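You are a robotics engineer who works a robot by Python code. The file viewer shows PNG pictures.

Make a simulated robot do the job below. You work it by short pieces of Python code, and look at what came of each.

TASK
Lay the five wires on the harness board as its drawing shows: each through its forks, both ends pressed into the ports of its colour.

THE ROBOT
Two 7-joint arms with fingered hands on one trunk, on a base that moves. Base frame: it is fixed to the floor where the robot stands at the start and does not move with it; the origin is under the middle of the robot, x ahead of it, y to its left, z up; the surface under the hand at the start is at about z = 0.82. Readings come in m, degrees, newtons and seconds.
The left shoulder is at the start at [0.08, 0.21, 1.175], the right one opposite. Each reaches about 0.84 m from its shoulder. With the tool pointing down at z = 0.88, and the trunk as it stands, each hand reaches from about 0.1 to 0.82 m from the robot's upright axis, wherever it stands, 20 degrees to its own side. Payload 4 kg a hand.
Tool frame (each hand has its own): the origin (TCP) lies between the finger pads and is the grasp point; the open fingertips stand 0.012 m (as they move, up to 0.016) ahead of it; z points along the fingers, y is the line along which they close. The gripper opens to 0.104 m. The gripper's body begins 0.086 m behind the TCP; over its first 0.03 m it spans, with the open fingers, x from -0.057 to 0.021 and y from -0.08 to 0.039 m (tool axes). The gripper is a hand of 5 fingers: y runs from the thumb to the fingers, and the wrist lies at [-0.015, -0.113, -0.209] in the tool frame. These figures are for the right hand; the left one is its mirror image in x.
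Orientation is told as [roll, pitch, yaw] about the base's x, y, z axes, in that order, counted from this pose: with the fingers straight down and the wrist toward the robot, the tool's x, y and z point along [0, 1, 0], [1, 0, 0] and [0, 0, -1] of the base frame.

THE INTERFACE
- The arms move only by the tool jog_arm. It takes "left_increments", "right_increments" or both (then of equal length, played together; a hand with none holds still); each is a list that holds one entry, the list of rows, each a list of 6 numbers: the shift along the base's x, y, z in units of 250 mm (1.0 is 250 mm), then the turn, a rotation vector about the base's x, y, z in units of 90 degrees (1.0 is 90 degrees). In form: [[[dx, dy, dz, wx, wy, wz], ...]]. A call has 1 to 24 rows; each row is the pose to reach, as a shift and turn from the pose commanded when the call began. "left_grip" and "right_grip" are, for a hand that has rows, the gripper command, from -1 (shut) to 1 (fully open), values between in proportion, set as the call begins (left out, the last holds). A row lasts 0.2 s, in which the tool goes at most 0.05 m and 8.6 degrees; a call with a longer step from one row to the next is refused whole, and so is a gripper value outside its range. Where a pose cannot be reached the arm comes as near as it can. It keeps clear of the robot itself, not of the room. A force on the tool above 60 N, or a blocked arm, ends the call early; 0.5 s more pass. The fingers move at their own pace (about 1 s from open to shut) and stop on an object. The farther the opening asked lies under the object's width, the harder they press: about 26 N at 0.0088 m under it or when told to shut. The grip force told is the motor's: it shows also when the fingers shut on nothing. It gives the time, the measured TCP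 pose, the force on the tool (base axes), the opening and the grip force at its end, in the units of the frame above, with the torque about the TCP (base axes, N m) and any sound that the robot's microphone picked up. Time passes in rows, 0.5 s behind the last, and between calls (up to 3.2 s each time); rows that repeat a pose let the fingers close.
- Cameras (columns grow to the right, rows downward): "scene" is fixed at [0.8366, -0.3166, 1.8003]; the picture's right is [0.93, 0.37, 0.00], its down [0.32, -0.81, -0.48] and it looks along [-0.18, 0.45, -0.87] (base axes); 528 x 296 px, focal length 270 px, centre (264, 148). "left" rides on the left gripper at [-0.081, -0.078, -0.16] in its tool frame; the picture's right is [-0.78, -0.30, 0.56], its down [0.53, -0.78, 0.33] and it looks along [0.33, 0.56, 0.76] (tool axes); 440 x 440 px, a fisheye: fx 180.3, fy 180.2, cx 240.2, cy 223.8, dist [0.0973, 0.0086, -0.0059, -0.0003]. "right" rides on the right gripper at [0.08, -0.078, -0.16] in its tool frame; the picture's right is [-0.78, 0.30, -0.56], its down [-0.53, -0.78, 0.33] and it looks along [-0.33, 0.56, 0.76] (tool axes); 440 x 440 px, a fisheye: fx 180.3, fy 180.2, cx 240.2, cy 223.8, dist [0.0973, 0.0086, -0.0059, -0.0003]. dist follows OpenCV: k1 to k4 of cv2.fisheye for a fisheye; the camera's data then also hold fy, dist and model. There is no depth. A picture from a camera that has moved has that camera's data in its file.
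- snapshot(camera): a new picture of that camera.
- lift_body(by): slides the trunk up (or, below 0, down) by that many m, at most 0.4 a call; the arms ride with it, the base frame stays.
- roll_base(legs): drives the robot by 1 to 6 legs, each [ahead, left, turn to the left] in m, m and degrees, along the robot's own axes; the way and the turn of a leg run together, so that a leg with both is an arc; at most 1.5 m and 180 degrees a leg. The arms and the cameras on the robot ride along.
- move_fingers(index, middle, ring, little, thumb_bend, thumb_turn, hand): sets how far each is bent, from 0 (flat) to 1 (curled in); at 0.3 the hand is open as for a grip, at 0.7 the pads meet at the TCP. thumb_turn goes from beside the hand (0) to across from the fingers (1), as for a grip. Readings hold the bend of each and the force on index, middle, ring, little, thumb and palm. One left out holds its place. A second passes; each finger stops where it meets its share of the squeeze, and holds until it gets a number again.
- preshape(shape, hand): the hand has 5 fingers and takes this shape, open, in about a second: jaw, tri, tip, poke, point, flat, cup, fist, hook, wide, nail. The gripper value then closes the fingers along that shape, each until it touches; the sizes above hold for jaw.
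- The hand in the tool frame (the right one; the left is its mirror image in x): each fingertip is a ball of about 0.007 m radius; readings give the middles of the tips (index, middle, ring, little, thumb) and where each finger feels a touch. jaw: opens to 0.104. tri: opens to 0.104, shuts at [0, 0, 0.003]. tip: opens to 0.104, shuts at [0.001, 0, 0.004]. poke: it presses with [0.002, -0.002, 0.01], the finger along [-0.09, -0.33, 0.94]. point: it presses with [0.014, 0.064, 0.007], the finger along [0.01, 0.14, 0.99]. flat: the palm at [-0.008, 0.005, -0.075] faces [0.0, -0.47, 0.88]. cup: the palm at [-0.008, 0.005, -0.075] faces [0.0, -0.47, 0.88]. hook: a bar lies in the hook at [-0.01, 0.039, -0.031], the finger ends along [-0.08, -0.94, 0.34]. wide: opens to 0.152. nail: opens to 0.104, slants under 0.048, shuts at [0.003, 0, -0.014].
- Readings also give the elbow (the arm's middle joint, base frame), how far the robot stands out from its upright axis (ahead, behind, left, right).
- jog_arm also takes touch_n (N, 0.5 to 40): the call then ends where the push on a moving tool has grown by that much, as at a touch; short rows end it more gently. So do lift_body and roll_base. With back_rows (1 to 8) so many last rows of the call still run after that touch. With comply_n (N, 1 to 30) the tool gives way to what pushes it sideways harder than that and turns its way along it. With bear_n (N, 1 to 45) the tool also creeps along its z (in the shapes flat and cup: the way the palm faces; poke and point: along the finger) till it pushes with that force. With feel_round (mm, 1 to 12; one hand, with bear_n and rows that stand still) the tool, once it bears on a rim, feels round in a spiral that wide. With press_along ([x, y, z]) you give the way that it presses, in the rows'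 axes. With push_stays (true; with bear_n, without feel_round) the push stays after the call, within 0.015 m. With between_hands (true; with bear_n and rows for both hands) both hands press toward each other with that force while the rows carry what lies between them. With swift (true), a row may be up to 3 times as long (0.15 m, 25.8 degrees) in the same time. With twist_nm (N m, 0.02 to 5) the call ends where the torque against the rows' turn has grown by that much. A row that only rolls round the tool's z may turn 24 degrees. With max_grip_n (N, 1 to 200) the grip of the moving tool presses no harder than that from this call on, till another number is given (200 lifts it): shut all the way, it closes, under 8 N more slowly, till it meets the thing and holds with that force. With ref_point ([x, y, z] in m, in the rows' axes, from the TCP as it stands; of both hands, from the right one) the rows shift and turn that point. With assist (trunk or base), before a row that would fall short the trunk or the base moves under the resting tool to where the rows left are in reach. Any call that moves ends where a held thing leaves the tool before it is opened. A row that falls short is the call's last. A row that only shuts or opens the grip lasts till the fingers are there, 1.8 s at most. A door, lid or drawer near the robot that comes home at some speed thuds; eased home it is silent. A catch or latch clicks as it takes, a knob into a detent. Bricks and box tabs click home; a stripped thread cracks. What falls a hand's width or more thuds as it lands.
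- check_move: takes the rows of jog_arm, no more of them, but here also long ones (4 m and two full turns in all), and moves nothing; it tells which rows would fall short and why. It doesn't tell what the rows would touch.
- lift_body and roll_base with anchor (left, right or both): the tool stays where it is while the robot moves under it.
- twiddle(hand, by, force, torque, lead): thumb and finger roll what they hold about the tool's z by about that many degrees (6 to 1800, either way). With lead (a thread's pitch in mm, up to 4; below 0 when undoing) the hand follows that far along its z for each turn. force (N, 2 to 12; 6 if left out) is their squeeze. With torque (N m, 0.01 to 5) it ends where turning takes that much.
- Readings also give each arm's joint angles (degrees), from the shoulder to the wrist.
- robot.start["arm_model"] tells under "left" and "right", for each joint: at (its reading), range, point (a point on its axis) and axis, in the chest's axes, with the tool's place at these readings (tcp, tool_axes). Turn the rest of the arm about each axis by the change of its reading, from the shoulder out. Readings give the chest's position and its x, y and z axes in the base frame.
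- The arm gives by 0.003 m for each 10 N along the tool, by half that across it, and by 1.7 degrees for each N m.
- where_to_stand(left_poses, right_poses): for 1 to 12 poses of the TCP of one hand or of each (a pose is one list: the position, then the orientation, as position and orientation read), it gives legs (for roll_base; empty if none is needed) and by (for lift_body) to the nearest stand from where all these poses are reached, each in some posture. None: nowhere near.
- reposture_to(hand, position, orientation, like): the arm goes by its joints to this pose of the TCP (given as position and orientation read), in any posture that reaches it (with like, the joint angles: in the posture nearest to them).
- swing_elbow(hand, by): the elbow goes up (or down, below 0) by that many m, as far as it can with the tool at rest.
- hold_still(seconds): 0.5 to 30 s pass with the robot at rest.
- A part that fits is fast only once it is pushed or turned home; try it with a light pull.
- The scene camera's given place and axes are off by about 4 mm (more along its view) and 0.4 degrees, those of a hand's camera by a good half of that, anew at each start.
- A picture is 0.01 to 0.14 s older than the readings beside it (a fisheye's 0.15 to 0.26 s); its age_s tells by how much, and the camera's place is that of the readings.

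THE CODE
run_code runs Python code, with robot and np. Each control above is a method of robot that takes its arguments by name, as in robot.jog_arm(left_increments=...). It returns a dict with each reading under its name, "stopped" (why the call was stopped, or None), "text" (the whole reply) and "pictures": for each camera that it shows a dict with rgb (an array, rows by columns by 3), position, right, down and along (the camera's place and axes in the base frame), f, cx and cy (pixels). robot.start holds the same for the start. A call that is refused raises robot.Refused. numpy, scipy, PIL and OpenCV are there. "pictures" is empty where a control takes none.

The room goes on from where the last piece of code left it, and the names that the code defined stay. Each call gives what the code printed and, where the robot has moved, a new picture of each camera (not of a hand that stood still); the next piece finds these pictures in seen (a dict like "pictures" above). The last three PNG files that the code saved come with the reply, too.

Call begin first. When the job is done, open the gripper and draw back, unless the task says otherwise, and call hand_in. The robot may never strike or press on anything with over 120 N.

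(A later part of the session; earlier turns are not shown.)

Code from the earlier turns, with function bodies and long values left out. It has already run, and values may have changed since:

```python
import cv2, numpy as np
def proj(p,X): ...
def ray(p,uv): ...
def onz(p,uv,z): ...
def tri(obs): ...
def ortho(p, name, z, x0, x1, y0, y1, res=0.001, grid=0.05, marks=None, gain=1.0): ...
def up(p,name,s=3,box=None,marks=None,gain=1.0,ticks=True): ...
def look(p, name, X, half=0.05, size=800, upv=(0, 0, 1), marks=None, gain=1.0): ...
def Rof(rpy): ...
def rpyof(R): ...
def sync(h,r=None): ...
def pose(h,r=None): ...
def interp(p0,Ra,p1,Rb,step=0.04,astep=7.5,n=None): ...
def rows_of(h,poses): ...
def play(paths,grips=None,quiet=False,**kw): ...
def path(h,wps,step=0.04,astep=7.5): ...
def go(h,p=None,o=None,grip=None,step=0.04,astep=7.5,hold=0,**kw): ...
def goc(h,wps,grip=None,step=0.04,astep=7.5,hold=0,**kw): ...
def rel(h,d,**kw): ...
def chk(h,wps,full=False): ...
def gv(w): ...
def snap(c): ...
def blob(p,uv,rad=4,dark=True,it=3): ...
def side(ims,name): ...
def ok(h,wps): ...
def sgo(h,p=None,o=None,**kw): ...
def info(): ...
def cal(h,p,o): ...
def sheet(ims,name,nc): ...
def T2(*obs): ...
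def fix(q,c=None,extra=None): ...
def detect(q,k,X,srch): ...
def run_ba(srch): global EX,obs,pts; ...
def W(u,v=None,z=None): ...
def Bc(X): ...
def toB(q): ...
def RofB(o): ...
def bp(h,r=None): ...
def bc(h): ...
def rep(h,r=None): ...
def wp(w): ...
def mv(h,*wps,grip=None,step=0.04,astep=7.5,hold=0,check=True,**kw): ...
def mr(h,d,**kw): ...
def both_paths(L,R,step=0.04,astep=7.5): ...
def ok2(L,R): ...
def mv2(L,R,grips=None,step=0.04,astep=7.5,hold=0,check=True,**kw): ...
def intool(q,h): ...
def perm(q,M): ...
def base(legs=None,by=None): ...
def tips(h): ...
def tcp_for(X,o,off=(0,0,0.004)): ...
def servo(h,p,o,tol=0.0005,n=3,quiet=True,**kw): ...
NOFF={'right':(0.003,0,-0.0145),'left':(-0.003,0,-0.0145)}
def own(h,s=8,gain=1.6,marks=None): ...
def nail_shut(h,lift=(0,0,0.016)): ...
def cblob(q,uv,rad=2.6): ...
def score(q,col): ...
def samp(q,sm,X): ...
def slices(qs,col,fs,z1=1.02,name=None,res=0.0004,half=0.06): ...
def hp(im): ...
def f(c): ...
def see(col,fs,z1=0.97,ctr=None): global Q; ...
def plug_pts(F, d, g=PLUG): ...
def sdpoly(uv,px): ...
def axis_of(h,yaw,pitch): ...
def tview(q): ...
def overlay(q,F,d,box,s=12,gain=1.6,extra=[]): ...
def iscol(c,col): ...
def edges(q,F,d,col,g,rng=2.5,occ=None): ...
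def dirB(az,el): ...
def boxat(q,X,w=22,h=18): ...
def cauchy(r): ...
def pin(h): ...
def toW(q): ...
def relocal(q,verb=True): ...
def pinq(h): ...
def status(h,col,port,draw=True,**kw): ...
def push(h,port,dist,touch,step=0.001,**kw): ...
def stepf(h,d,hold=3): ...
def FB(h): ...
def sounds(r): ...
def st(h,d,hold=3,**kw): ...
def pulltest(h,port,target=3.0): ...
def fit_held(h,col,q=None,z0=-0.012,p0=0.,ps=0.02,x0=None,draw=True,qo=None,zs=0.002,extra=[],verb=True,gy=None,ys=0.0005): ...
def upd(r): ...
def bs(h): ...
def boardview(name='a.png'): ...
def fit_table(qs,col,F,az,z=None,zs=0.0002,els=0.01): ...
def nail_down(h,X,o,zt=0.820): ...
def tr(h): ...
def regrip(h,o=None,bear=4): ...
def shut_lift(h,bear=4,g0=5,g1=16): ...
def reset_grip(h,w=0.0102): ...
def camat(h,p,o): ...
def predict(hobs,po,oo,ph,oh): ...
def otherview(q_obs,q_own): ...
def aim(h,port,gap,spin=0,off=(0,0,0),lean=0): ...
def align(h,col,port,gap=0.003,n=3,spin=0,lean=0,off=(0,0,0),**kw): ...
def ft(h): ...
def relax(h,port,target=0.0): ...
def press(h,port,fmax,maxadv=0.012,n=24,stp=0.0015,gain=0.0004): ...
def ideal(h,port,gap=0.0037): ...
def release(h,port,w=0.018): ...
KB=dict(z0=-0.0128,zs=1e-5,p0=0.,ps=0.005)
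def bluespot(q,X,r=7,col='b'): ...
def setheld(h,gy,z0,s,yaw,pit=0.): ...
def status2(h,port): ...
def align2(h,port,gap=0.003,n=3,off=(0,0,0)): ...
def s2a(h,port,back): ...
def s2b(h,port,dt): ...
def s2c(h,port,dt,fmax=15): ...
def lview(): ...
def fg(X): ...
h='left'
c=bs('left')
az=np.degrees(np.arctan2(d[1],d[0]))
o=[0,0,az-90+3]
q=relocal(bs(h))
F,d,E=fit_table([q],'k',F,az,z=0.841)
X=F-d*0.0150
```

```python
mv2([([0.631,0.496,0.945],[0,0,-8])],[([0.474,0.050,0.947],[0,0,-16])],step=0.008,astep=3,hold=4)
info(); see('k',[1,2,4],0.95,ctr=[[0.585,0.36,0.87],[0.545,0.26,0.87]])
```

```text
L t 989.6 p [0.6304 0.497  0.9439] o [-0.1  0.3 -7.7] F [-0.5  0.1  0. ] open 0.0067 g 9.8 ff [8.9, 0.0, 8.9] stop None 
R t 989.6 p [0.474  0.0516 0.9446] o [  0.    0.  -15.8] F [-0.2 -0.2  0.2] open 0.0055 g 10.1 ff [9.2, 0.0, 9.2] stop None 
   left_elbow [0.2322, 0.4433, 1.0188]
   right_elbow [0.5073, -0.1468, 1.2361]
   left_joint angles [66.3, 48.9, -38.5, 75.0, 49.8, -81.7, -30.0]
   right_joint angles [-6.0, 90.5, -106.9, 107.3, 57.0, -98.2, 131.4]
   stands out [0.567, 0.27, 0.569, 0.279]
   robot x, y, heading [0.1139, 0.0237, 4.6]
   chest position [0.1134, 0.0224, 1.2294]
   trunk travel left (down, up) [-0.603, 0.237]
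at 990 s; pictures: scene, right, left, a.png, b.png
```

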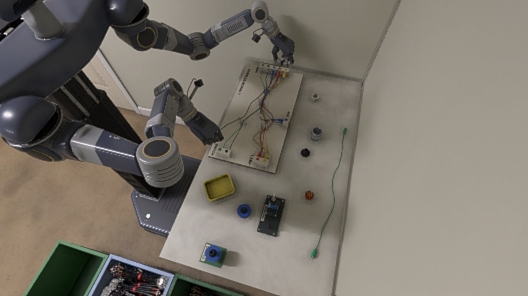

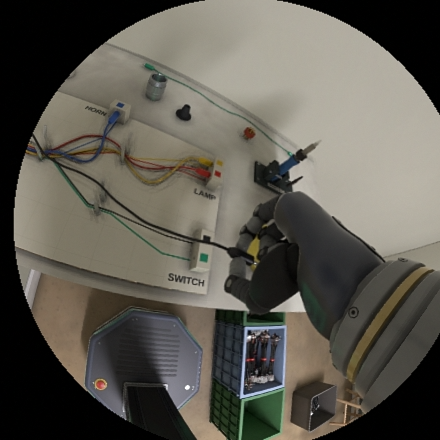

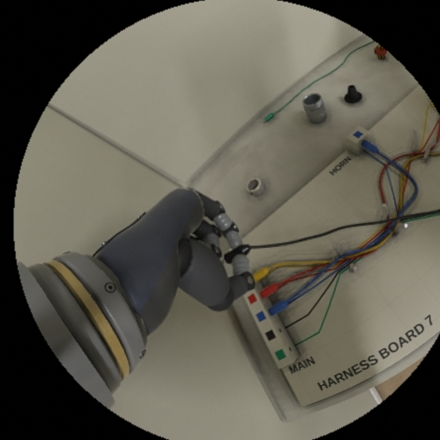

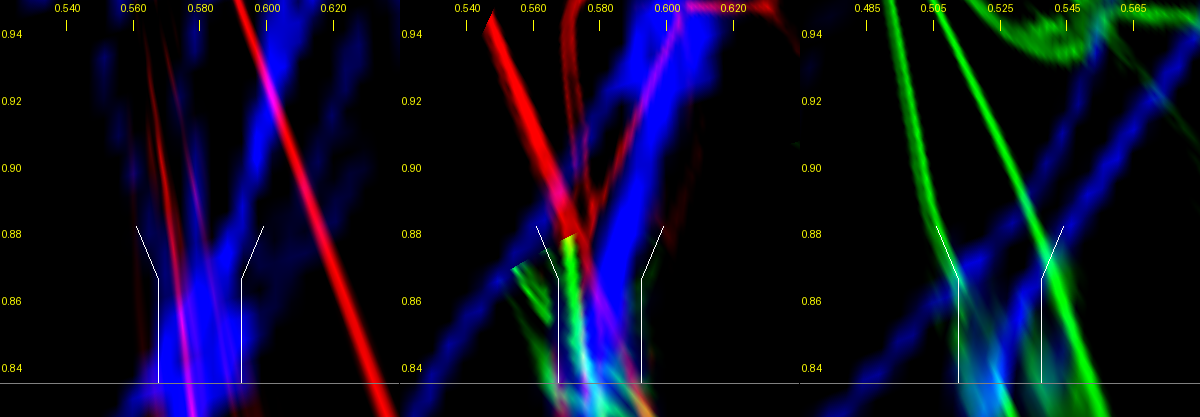

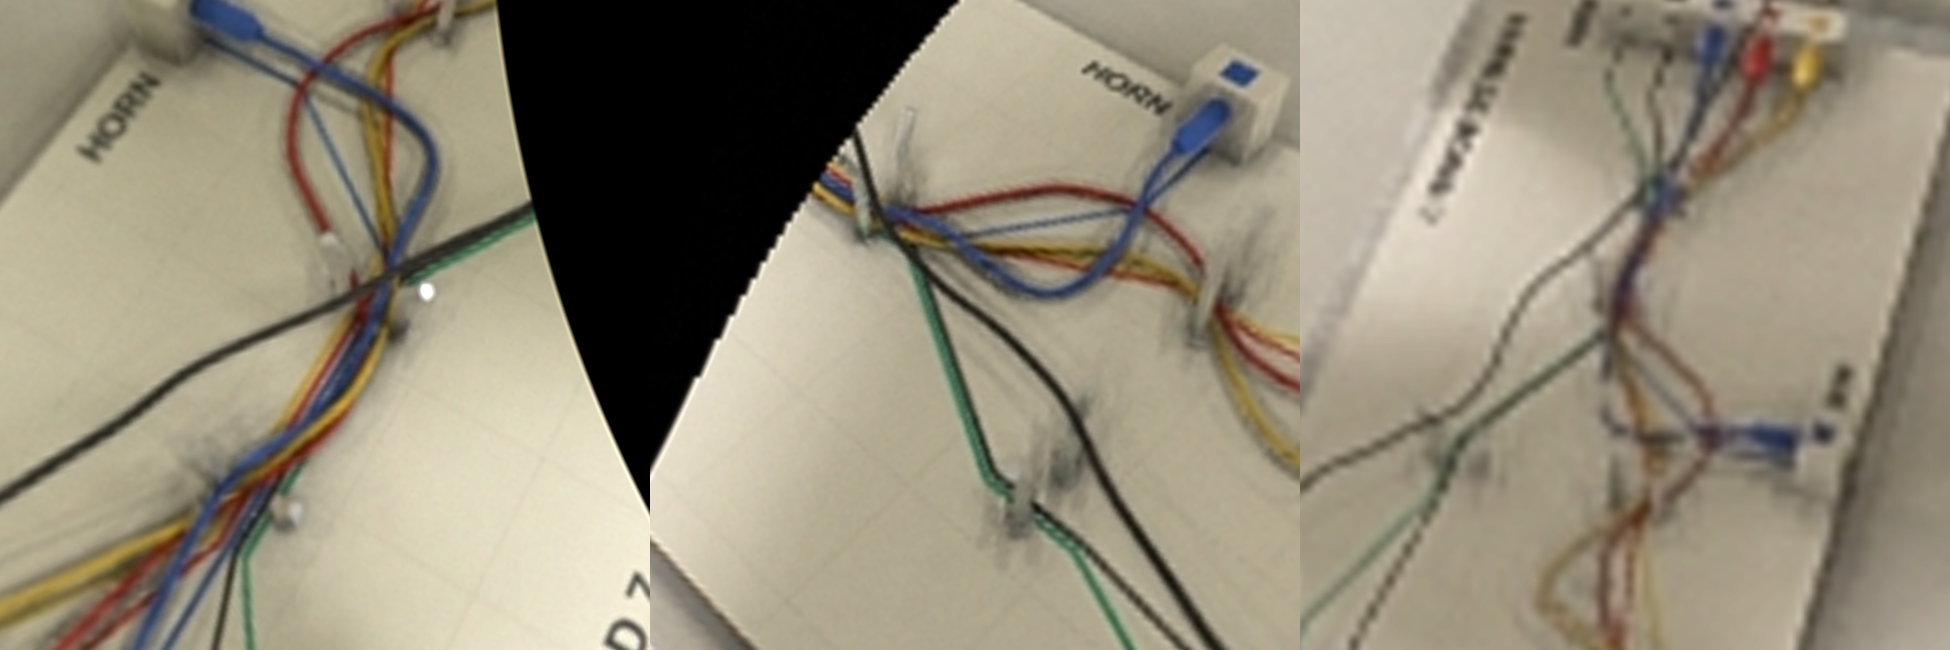

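```python
mv2([([0.633,0.495,0.928],[0,0,-8])],[([0.474,0.053,0.915],[0,0,-16])],step=0.006,astep=3,hold=3)
mv2([([0.590,0.497,0.925],[0,0,0])],[([0.495,0.056,0.905],[0,0,-8])],step=0.008,astep=3,hold=4)
info(); see('k',[1,2,4],0.95,ctr=[[0.585,0.36,0.87],[0.545,0.26,0.87]])
```

```text
L t 991.5 p [0.6324 0.4947 0.9273] o [-0.1  0.3 -7.7] F [-0.4  0.6  0.6] open 0.0067 g 10.0 ff [8.8, 0.0, 8.7] stop None 
R t 991.5 p [0.4729 0.0549 0.9132] o [  0.    0.  -15.8] F [0.4 1.  0.4] open 0.006 g 10.2 ff [9.6, 0.0, 9.5] stop None 
L t 993.6 p [0.5886 0.4986 0.924 ] o [-0.3  0.3  0.1] F [-0.2 -0.2 -0.4] open 0.0067 g 9.7 ff [8.8, 0.1, 8.8] stop None 
R t 993.6 p [0.4941 0.0574 0.903 ] o [-0.3  0.1 -7.7] F [ 0.3 -0.2 -0.8] open 0.0059 g 10.3 ff [9.2, 0.1, 9.2] stop None 
   left_elbow [0.2026, 0.4139, 0.9904]
   right_elbow [0.5065, -0.1536, 1.2236]
   left_joint angles [72.3, 40.4, -38.6, 85.0, 43.4, -82.9, -25.1]
   right_joint angles [-4.4, 88.0, -113.4, 103.9, 49.7, -87.8, 124.7]
   stands out [0.527, 0.27, 0.555, 0.278]
   robot x, y, heading [0.1139, 0.0237, 4.6]
   chest position [0.1148, 0.0233, 1.2271]
   trunk travel left (down, up) [-0.603, 0.237]
at 994 s; pictures: scene, right, left, a.png, b.png
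```

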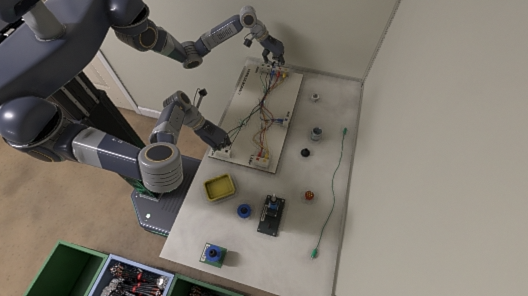

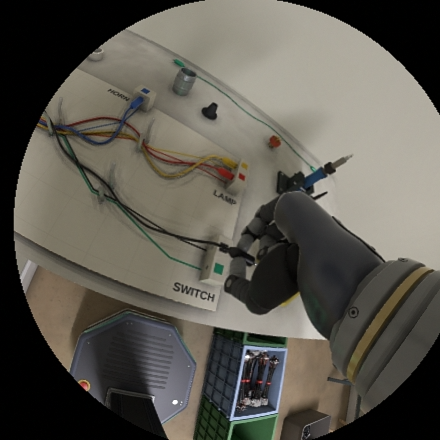

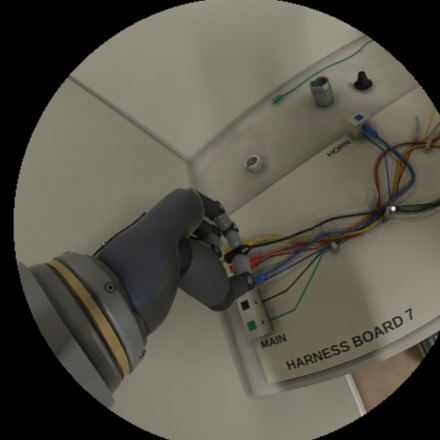

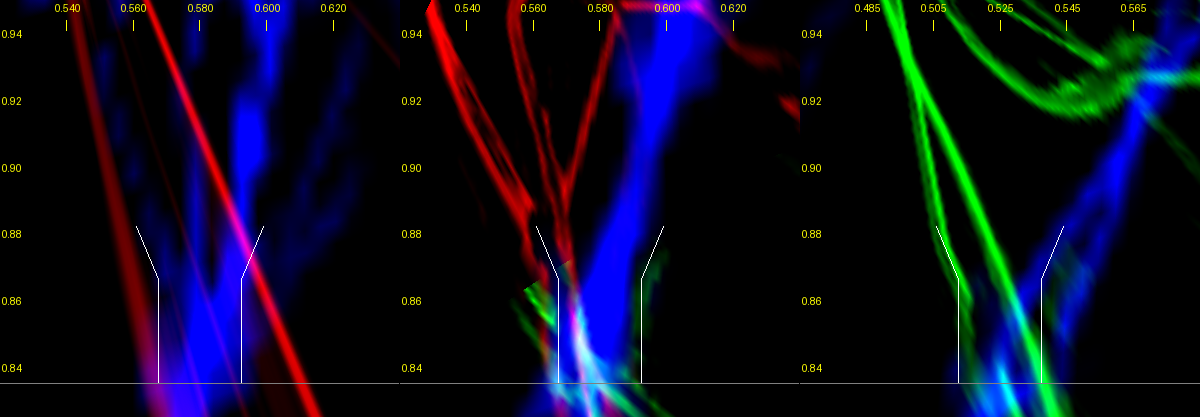

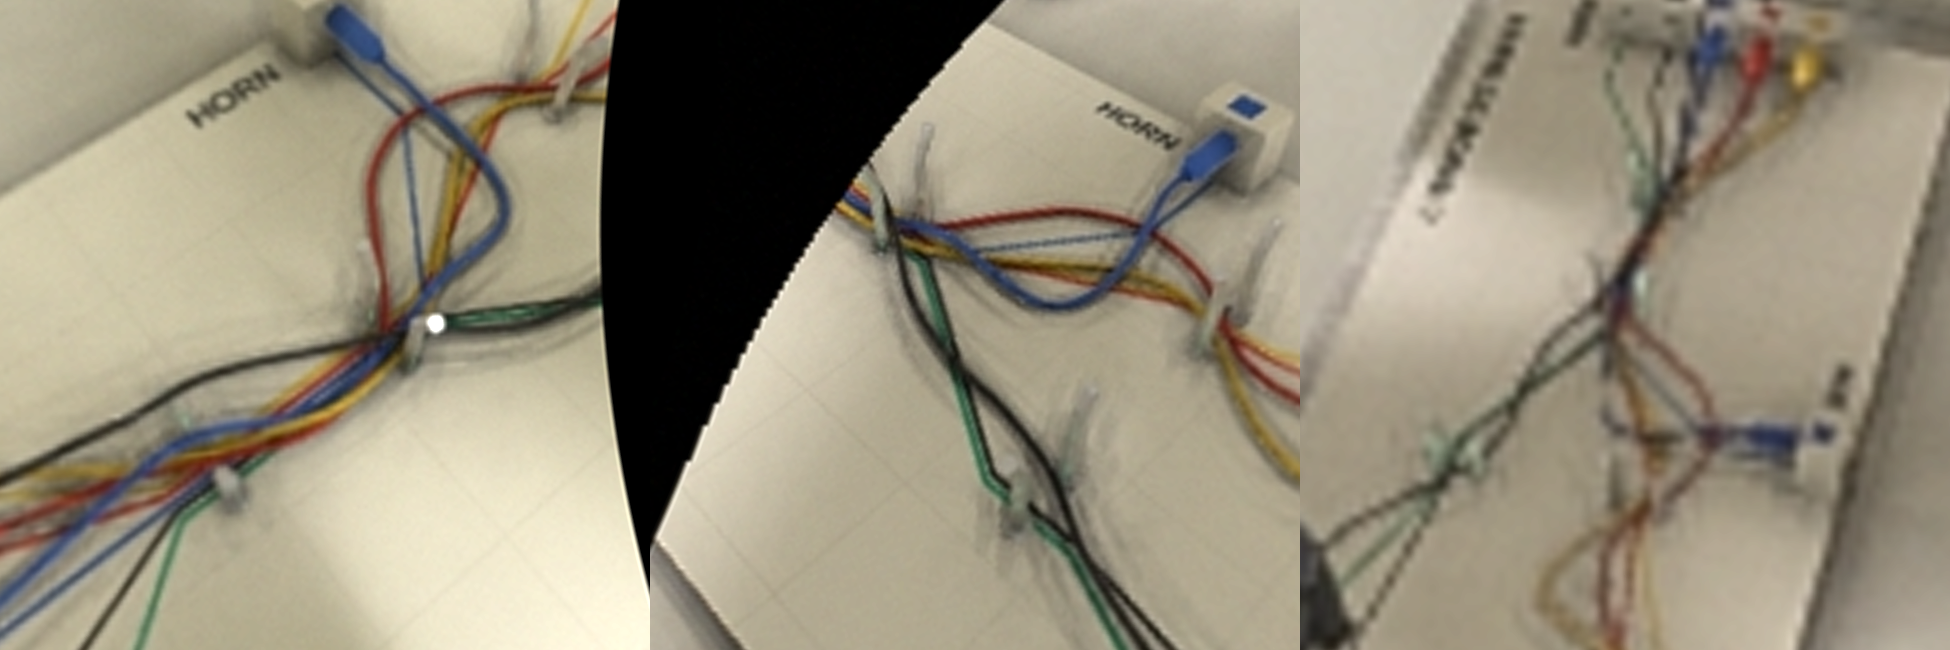

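```python
h='left'
fit_held(h,'k',draw=False,**KB)
p,R=aim(h,'Mk',0.012,spin=-21); print(p,rpyof(R))
mv2([([0.572,0.50,0.915],[0,-5,2])],[([0.503,0.070,0.90],[0,0,-4])],step=0.008,astep=3)
mv(h,(p+[0.006,0,0.04],R),step=0.008,astep=3,hold=3); ft(h); info()
see('k',[1,2,4],0.95,ctr=[[0.575,0.40,0.86],[0.545,0.26,0.87]])
```

```text
left inl 71 / 80 grip y,z [-0.0013 -0.0128] fing y -0.0016 sep 0.0213 front 0.0146 yaw,pitch [2.3 0. ] tip [ 0.0201 -0.0003 -0.0128]
[0.5576 0.5046 0.8428] [ -0.866  -20.9825   2.4773]
L t 994.7 p [0.5712 0.5001 0.9137] o [-0.3 -4.4  2.1] F [ 1.   0.7 -0.2] open 0.0067 g 10.5 ff [8.9, 0.0, 8.8] stop None 
R t 994.7 p [0.5039 0.0715 0.8995] o [-0.3  0.  -3.8] F [ 0.5 -0.3  0.1] open 0.0059 g 9.6 ff [9.2, 0.0, 9.2] stop None 
L t 996.6 p [0.5631 0.5058 0.8819] o [ -1.1 -20.5   2.7] F [-0.3 -0.3 -0.3] open 0.0067 g 9.5 ff [8.8, 0.1, 8.9] stop None 
   F [0.2 0.1 0. ] ff [8.8, 0.1, 0.1, 0.1, 8.9, 0.1] touch [[-0.0043, 0.0051, -0.0135], None, None, None, [-0.0041, -0.0069, -0.0147]]
   left_elbow [0.1603, 0.3211, 0.9408]
   right_elbow [0.506, -0.1503, 1.2224]
   left_joint angles [85.6, 19.5, -35.0, 89.7, 54.1, -65.7, -49.4]
   right_joint angles [-5.1, 87.4, -114.0, 101.2, 48.0, -84.0, 120.7]
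   stands out [0.486, 0.27, 0.563, 0.278]
   robot x, y, heading [0.1139, 0.0237, 4.6]
   chest position [0.1131, 0.0228, 1.228]
   trunk travel left (down, up) [-0.603, 0.237]
at 997 s; pictures: scene, right, left, a.png, b.png
```

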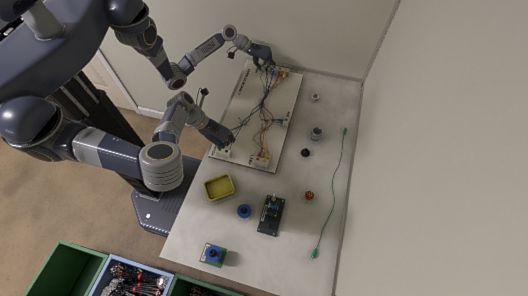

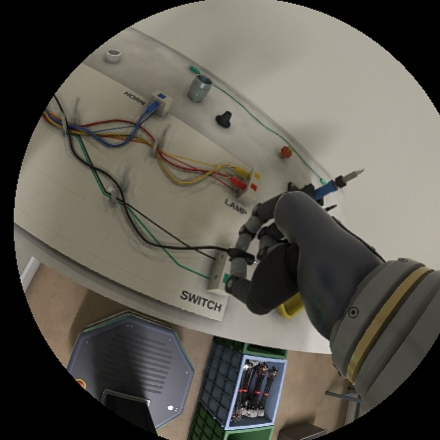

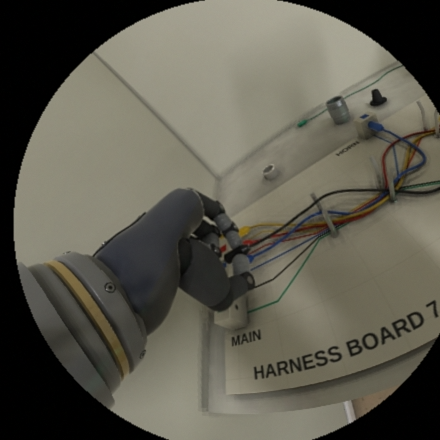

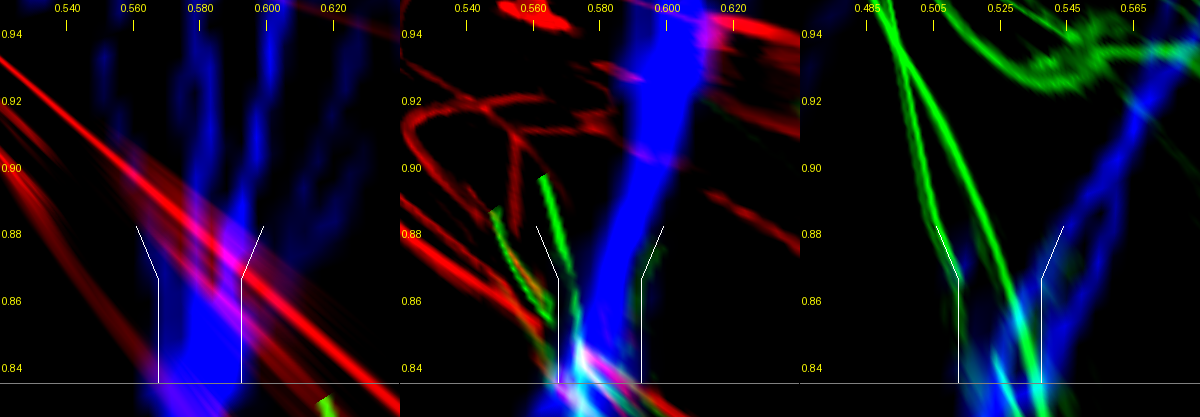

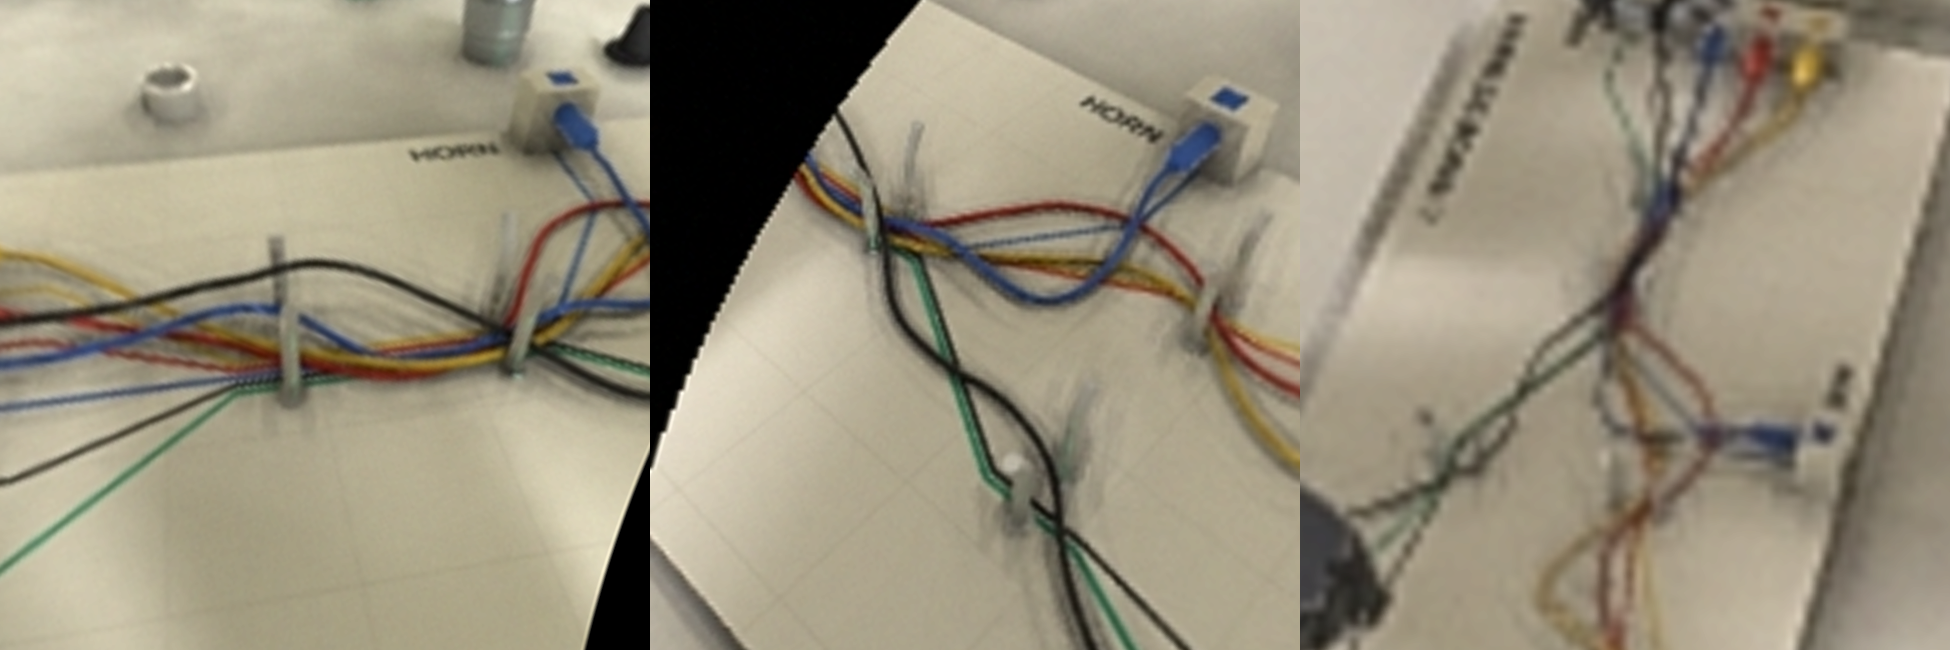

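```python
r=mv(h,(p+[-0.001,0,0.014],R),step=0.004,hold=1,touch_n=3); ft(h)
if not r['stopped']:
    r=mv(h,(p+[-0.001,0,0.002],R),step=0.002,hold=2,touch_n=2); ft(h)
e,I=status(h,'k','Mk',**KB); see('k',[1,2,4],0.93,ctr=[[0.575,0.40,0.86],[0.545,0.26,0.87]]); I.save('c.png')
```

```text
L t 998.5 p [0.5561 0.5047 0.8561] o [ -1.1 -20.5   2.7] F [ 0.3 -0.   0.3] open 0.0063 g 9.9 ff [8.4, 0.0, 8.2] stop None 
   F [ 0.3 -0.   0.3] ff [8.4, 0.0, 0.0, 0.0, 8.2, 0.0] touch [[-0.0037, 0.0035, -0.0141], None, None, None, [-0.0042, -0.0067, -0.0153]]
L t 1000.3 p [0.5552 0.5059 0.8434] o [ -1.2 -20.3   2.7] F [ 0.3 -0.1 -0.1] open 0.0063 g 10.2 ff [8.7, 0.0, 8.6] stop None 
   F [ 0.3  0.5 -0.1] ff [8.7, 0.0, 0.0, 0.0, 8.6, 0.1] touch [[-0.0046, 0.0039, -0.014], None, None, None, [-0.0026, -0.0071, -0.0147]]
  left inl 62 / 80 grip y,z [-0.0018 -0.0128] fing y -0.0021 sep 0.0224 front 0.0147 yaw,pitch [0.3 0. ] tip [ 0.0202 -0.0017 -0.0128]
   pin-hole [-0.0024 -0.0112 -0.0004]
at 1000 s; pictures: scene, left, a.png, b.png, c.png
```

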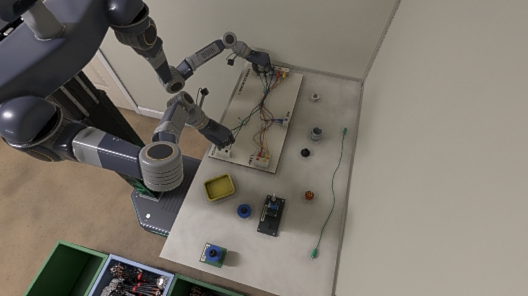

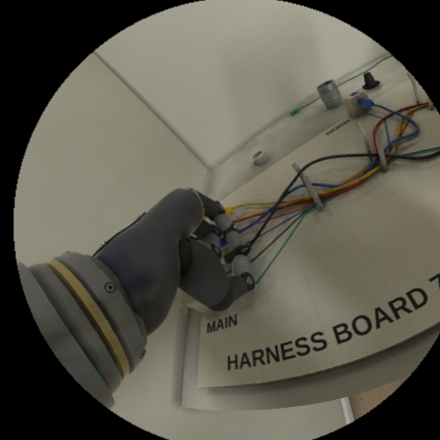

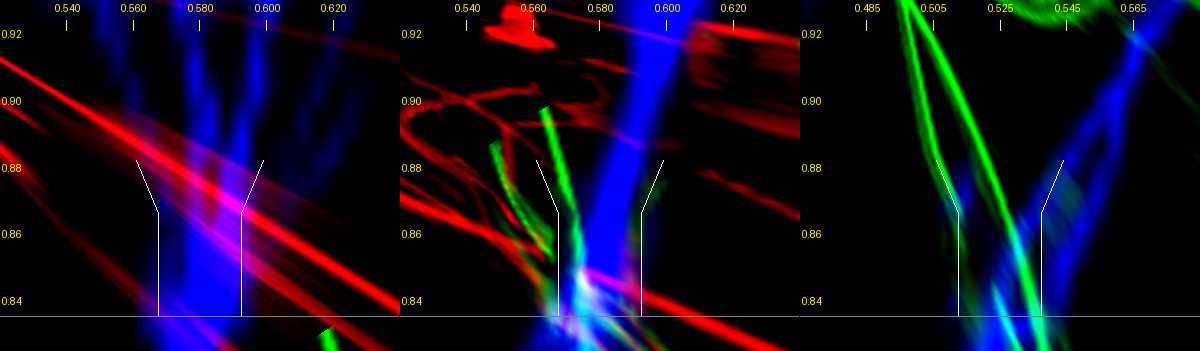

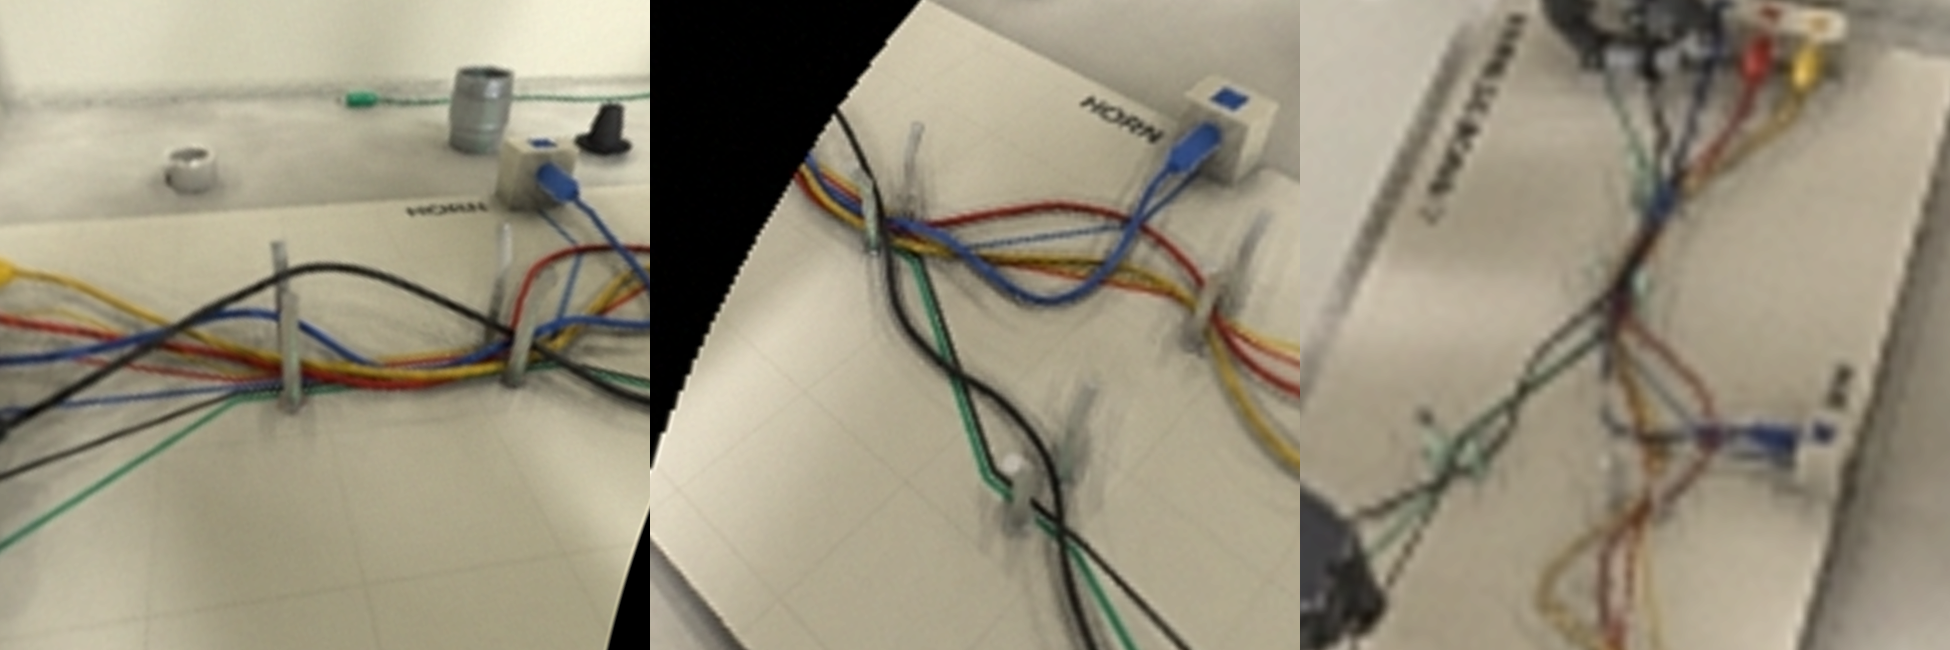

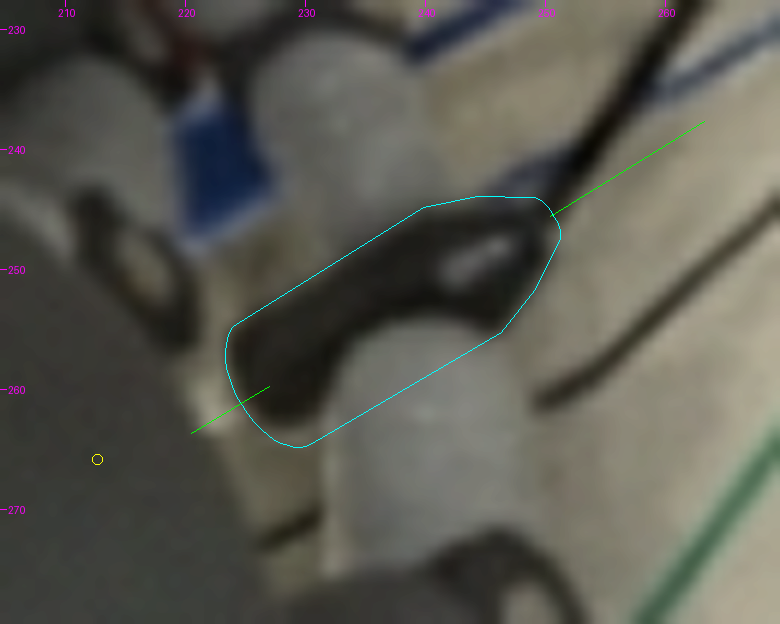

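```python
setheld(h,-0.0015,-0.0128,0.0148,1.8)
I1=align2(h,'Mk',0.003); ft(h)
e,I2=status(h,'k','Mk',**KB); side([I1,I2],'a.png')
```

```text
pin-hole [-0.0016 -0.0111 -0.0001]
   pin-hole [-0.0009 -0.004   0.0005]
   pin-hole [ 0.001  -0.0023 -0.0003]
   pin-hole [ 0.0002 -0.0027 -0.0004]
   F [ 0.1 -0.1 -0. ] ff [9.3, 0.0, 0.1, 0.0, 9.3, 0.0] touch [[-0.0029, 0.0041, -0.0138], None, None, None, [-0.0031, -0.0071, -0.0149]]
  left inl 55 / 80 grip y,z [-0.0015 -0.0128] fing y -0.0019 sep 0.0204 front 0.015 yaw,pitch [-2.4  0. ] tip [ 0.0204 -0.0025 -0.0128]
   pin-hole [-0.0015 -0.0027 -0.0011]
at 1003 s; pictures: scene, left, a.png
```

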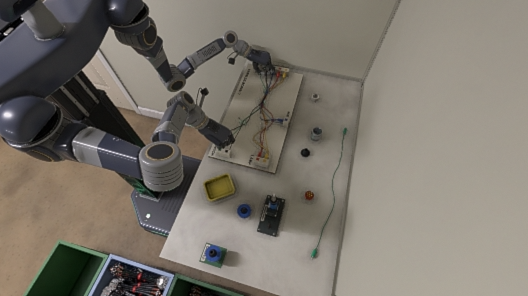

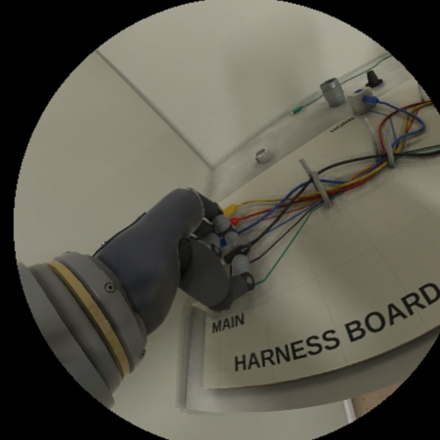

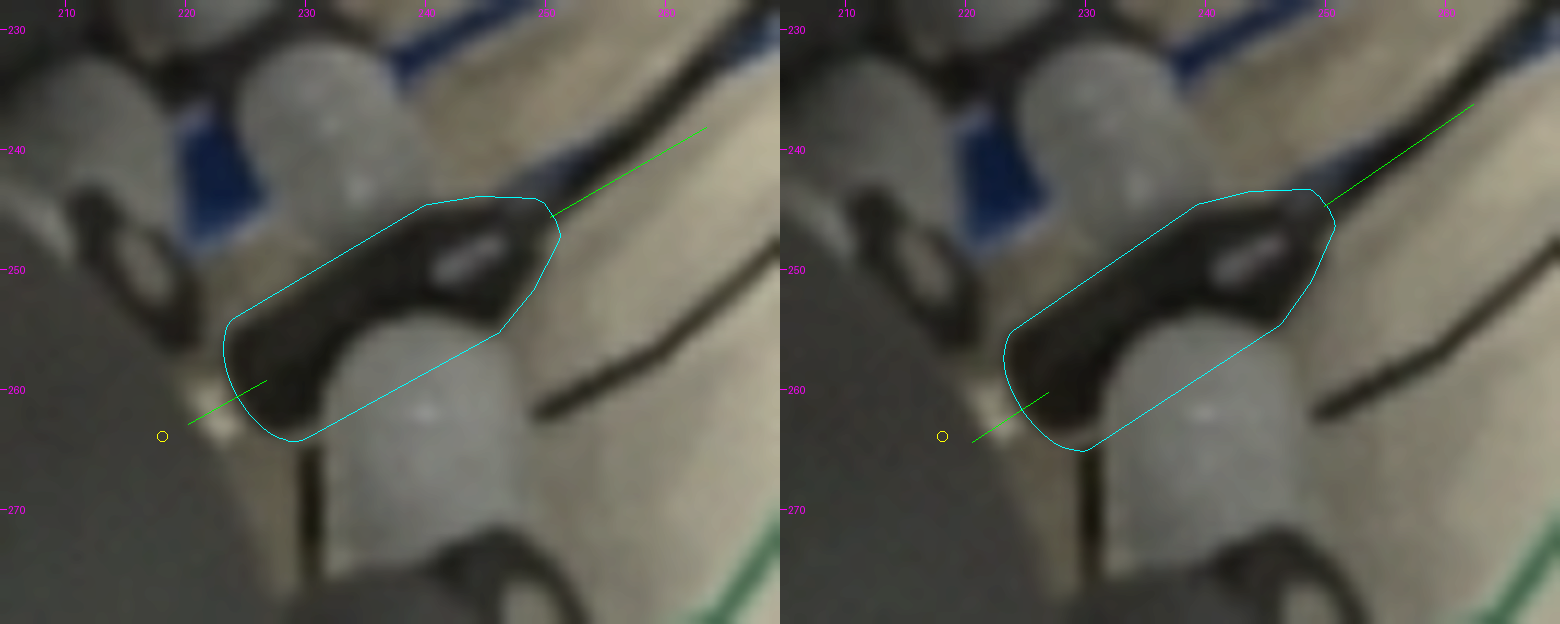

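```python
push(h,'Mk',0.009,3); ft(h)
e,I1=status2(h,'Mk')
print(press(h,'Mk',5.5,0.005,stp=0.001)); ft(h)
e,I2=status(h,'k','Mk',**KB); side([I1,I2],'a.png')
```

```text
L t 1005.1 p [0.5575 0.5179 0.8425] o [ -1.1 -20.3   2.7] F [ 0.8 -3.1  0.9] open 0.0064 g 10.1 ff [10.2, 0.1, 9.3] stop stopped in row 7 (left hand): the force on the tool changed by as much as was asked; the commanded pose now lies on the row's line, as far along as the tool got 
   F [ 0.8 -3.1  0.9] ff [10.2, 0.1, 0.0, 0.1, 9.3, 0.0] touch [[-0.0033, 0.0048, -0.014], None, None, None, [-0.0025, -0.0073, -0.0156]]
   pin-hole [-0.0011  0.0023 -0.0005]
   p [0.5568 0.5179 0.843 ] F [ 0.8 -3.1 -0. ] open 0.0067 [] 
   p [0.5572 0.5176 0.8439] F [ 1.4 -3.5  0. ] open 0.0067 [] 
   p [0.5571 0.5204 0.8434] F [ 0.4 -4.2  0.4] open 0.0067 [] 
   p [0.5575 0.5206 0.8433] F [ 0.  -5.1  0.2] open 0.0065 [] 
   p [0.5581 0.5196 0.8435] F [ 0.4 -5.8  0.6] open 0.0065 [] 
force
   F [ 0.4 -5.8  0.6] ff [9.9, 0.0, 0.1, 0.0, 9.3, 0.0] touch [[-0.0038, 0.004, -0.014], None, None, None, [-0.0023, -0.0072, -0.015]]
  left inl 59 / 81 grip y,z [-0.0015 -0.0128] fing y -0.0014 sep 0.0195 front 0.0143 yaw,pitch [-0.4  0. ] tip [ 0.0198 -0.0017 -0.0128]
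   pin-hole [-0.0001  0.003  -0.0008]
at 1010 s; pictures: scene, left, a.png
```

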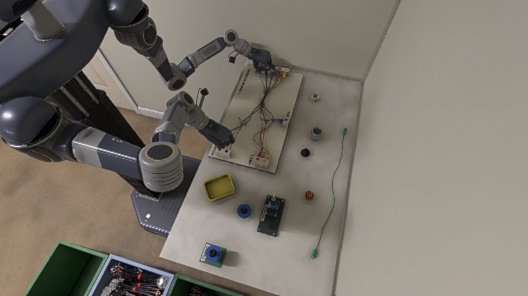

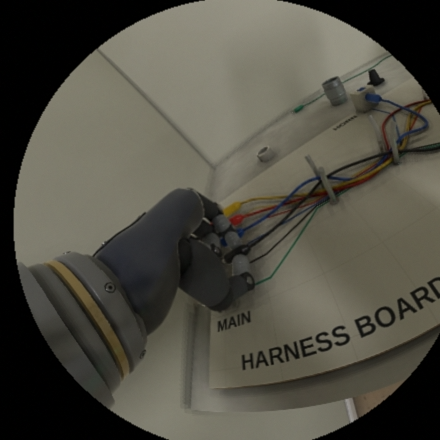

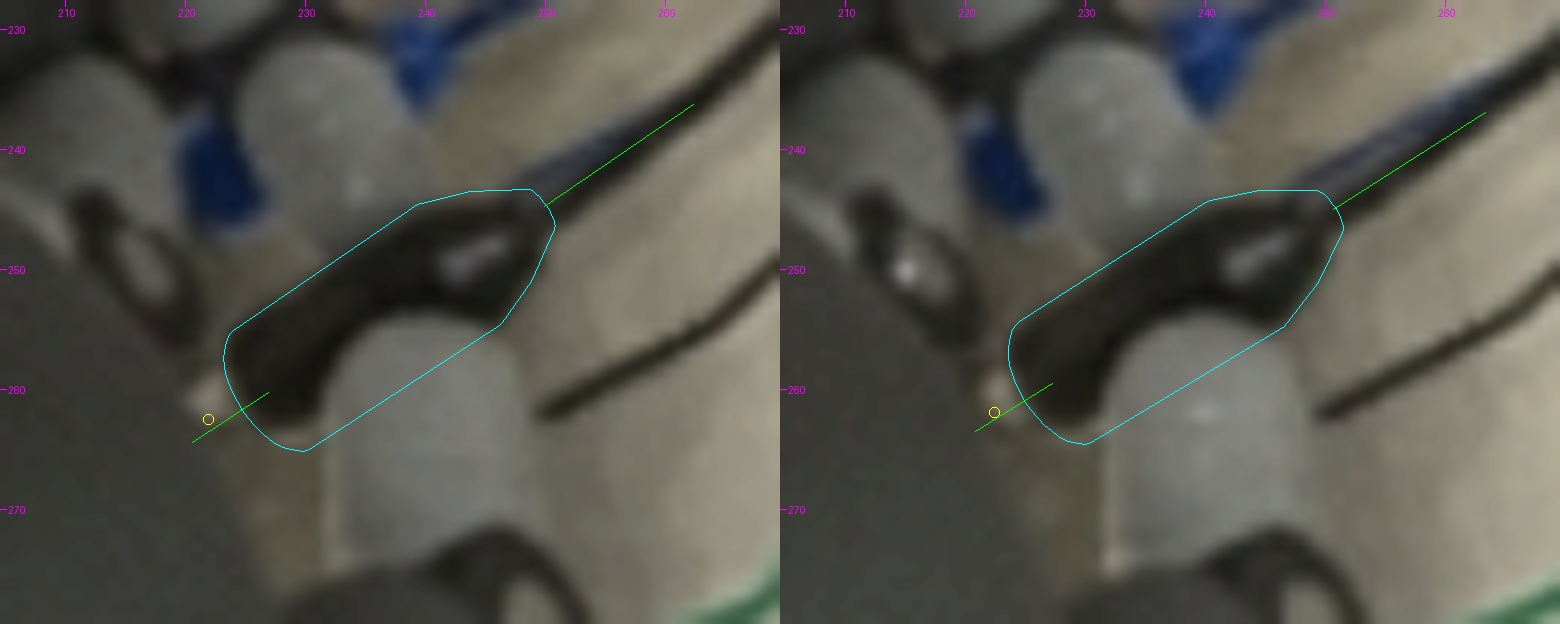

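```python
mr('right',[0.002,0.006,-0.003],step=0.004,quiet=True)
mv(h,None,hold=3,quiet=True)
print(press(h,'Mk',8.6,0.005,stp=0.001)); ft(h)
relax(h,'Mk',0)
e,I2=status(h,'k','Mk',**KB); I2.save('a.png')
```

```text
p [0.5583 0.52   0.844 ] F [-0.1 -6.4  0.3] open 0.0065 [] 
   p [0.5584 0.5205 0.8429] F [-0.1 -7.8  0.5] open 0.0065 [] 
   p [0.5582 0.5206 0.8429] F [-0.9 -8.1  0. ] open 0.0065 [] 
   p [0.557  0.5222 0.8441] F [ -0.4 -10.1   0.5] open 0.0069 [] 
force
   F [ -0.4 -10.1   0.5] ff [10.7, 0.0, 0.1, 0.1, 10.1, 0.1] touch [[-0.0033, 0.0035, -0.0142], None, None, None, [-0.0028, -0.0076, -0.0151]]
   p [0.5568 0.5216 0.8442] F [-0.5 -5.5  0.2] open 0.0067 [] 
   p [0.5578 0.5194 0.844 ] F [-0.8 -2.  -0.4] open 0.0067 [] 
   p [0.5585 0.5199 0.8426] F [-1.2 -0.1 -0.3] open 0.0059 [] 
  left inl 47 / 67 grip y,z [-0.0017 -0.0128] fing y -0.0022 sep 0.0209 front 0.0151 yaw,pitch [-1.6  0. ] tip [ 0.0206 -0.0024 -0.0128]
   pin-hole [-0.0006  0.0041 -0.0003]
at 1019 s; pictures: scene, right, a.png
```

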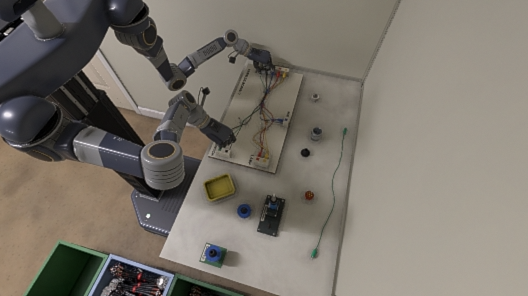

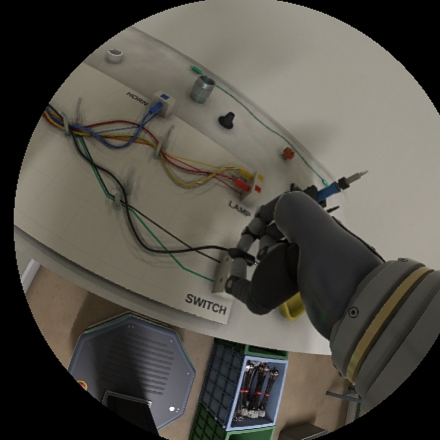

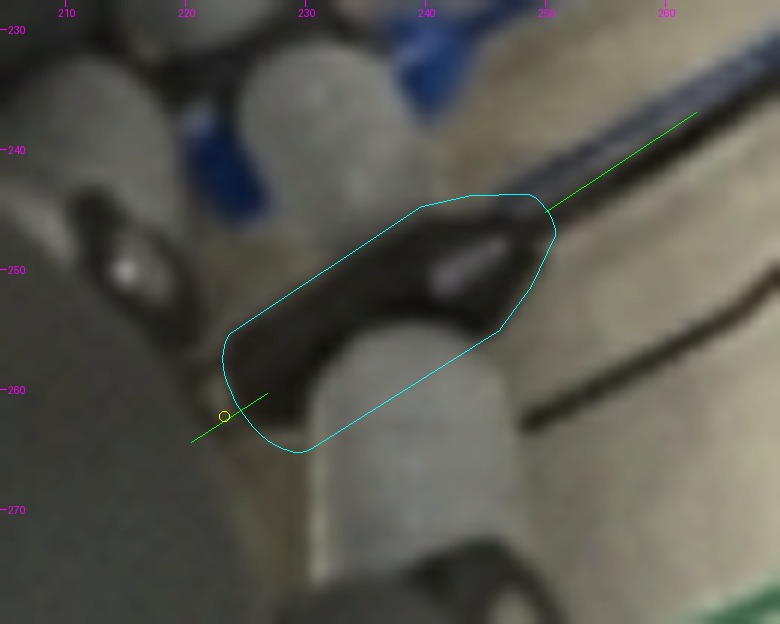

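```python
s2a(h,'Mk',0.0098)
```

```text
F [-0.4  0.6  0.2] ff [0.1, 0.0, 0.1, 0.1, 0.0, 0.0] touch None
    g 0.0 touch [None, None] tips [-0.0033, 0.0118, -0.0138] [-0.0019, -0.016, -0.0144]
   ideal front [ 0.0133 -0.0027 -0.0124] rear [-0.0162 -0.004  -0.0123]
L t 1022.1 p [0.5582 0.5114 0.8425] o [ -1.  -20.4   2.6] F [ 0.1 -0.9  0.2] open 0.0156 g 0.0 ff [0.0, 0.0, 0.0] stop None 
   F [-0.1 -0.1 -0.2] ff [0.0, 0.0, 0.0, 0.1, 0.0, 0.1] touch None
   ideal front [ 0.0229 -0.0004 -0.0146] rear [-0.0066 -0.0017 -0.0144]
    g 0.0 touch [None, None] tips [-0.0033, 0.0152, -0.0141] [-0.003, -0.016, -0.0146]
at 1022 s; pictures: scene, left, a.png
```

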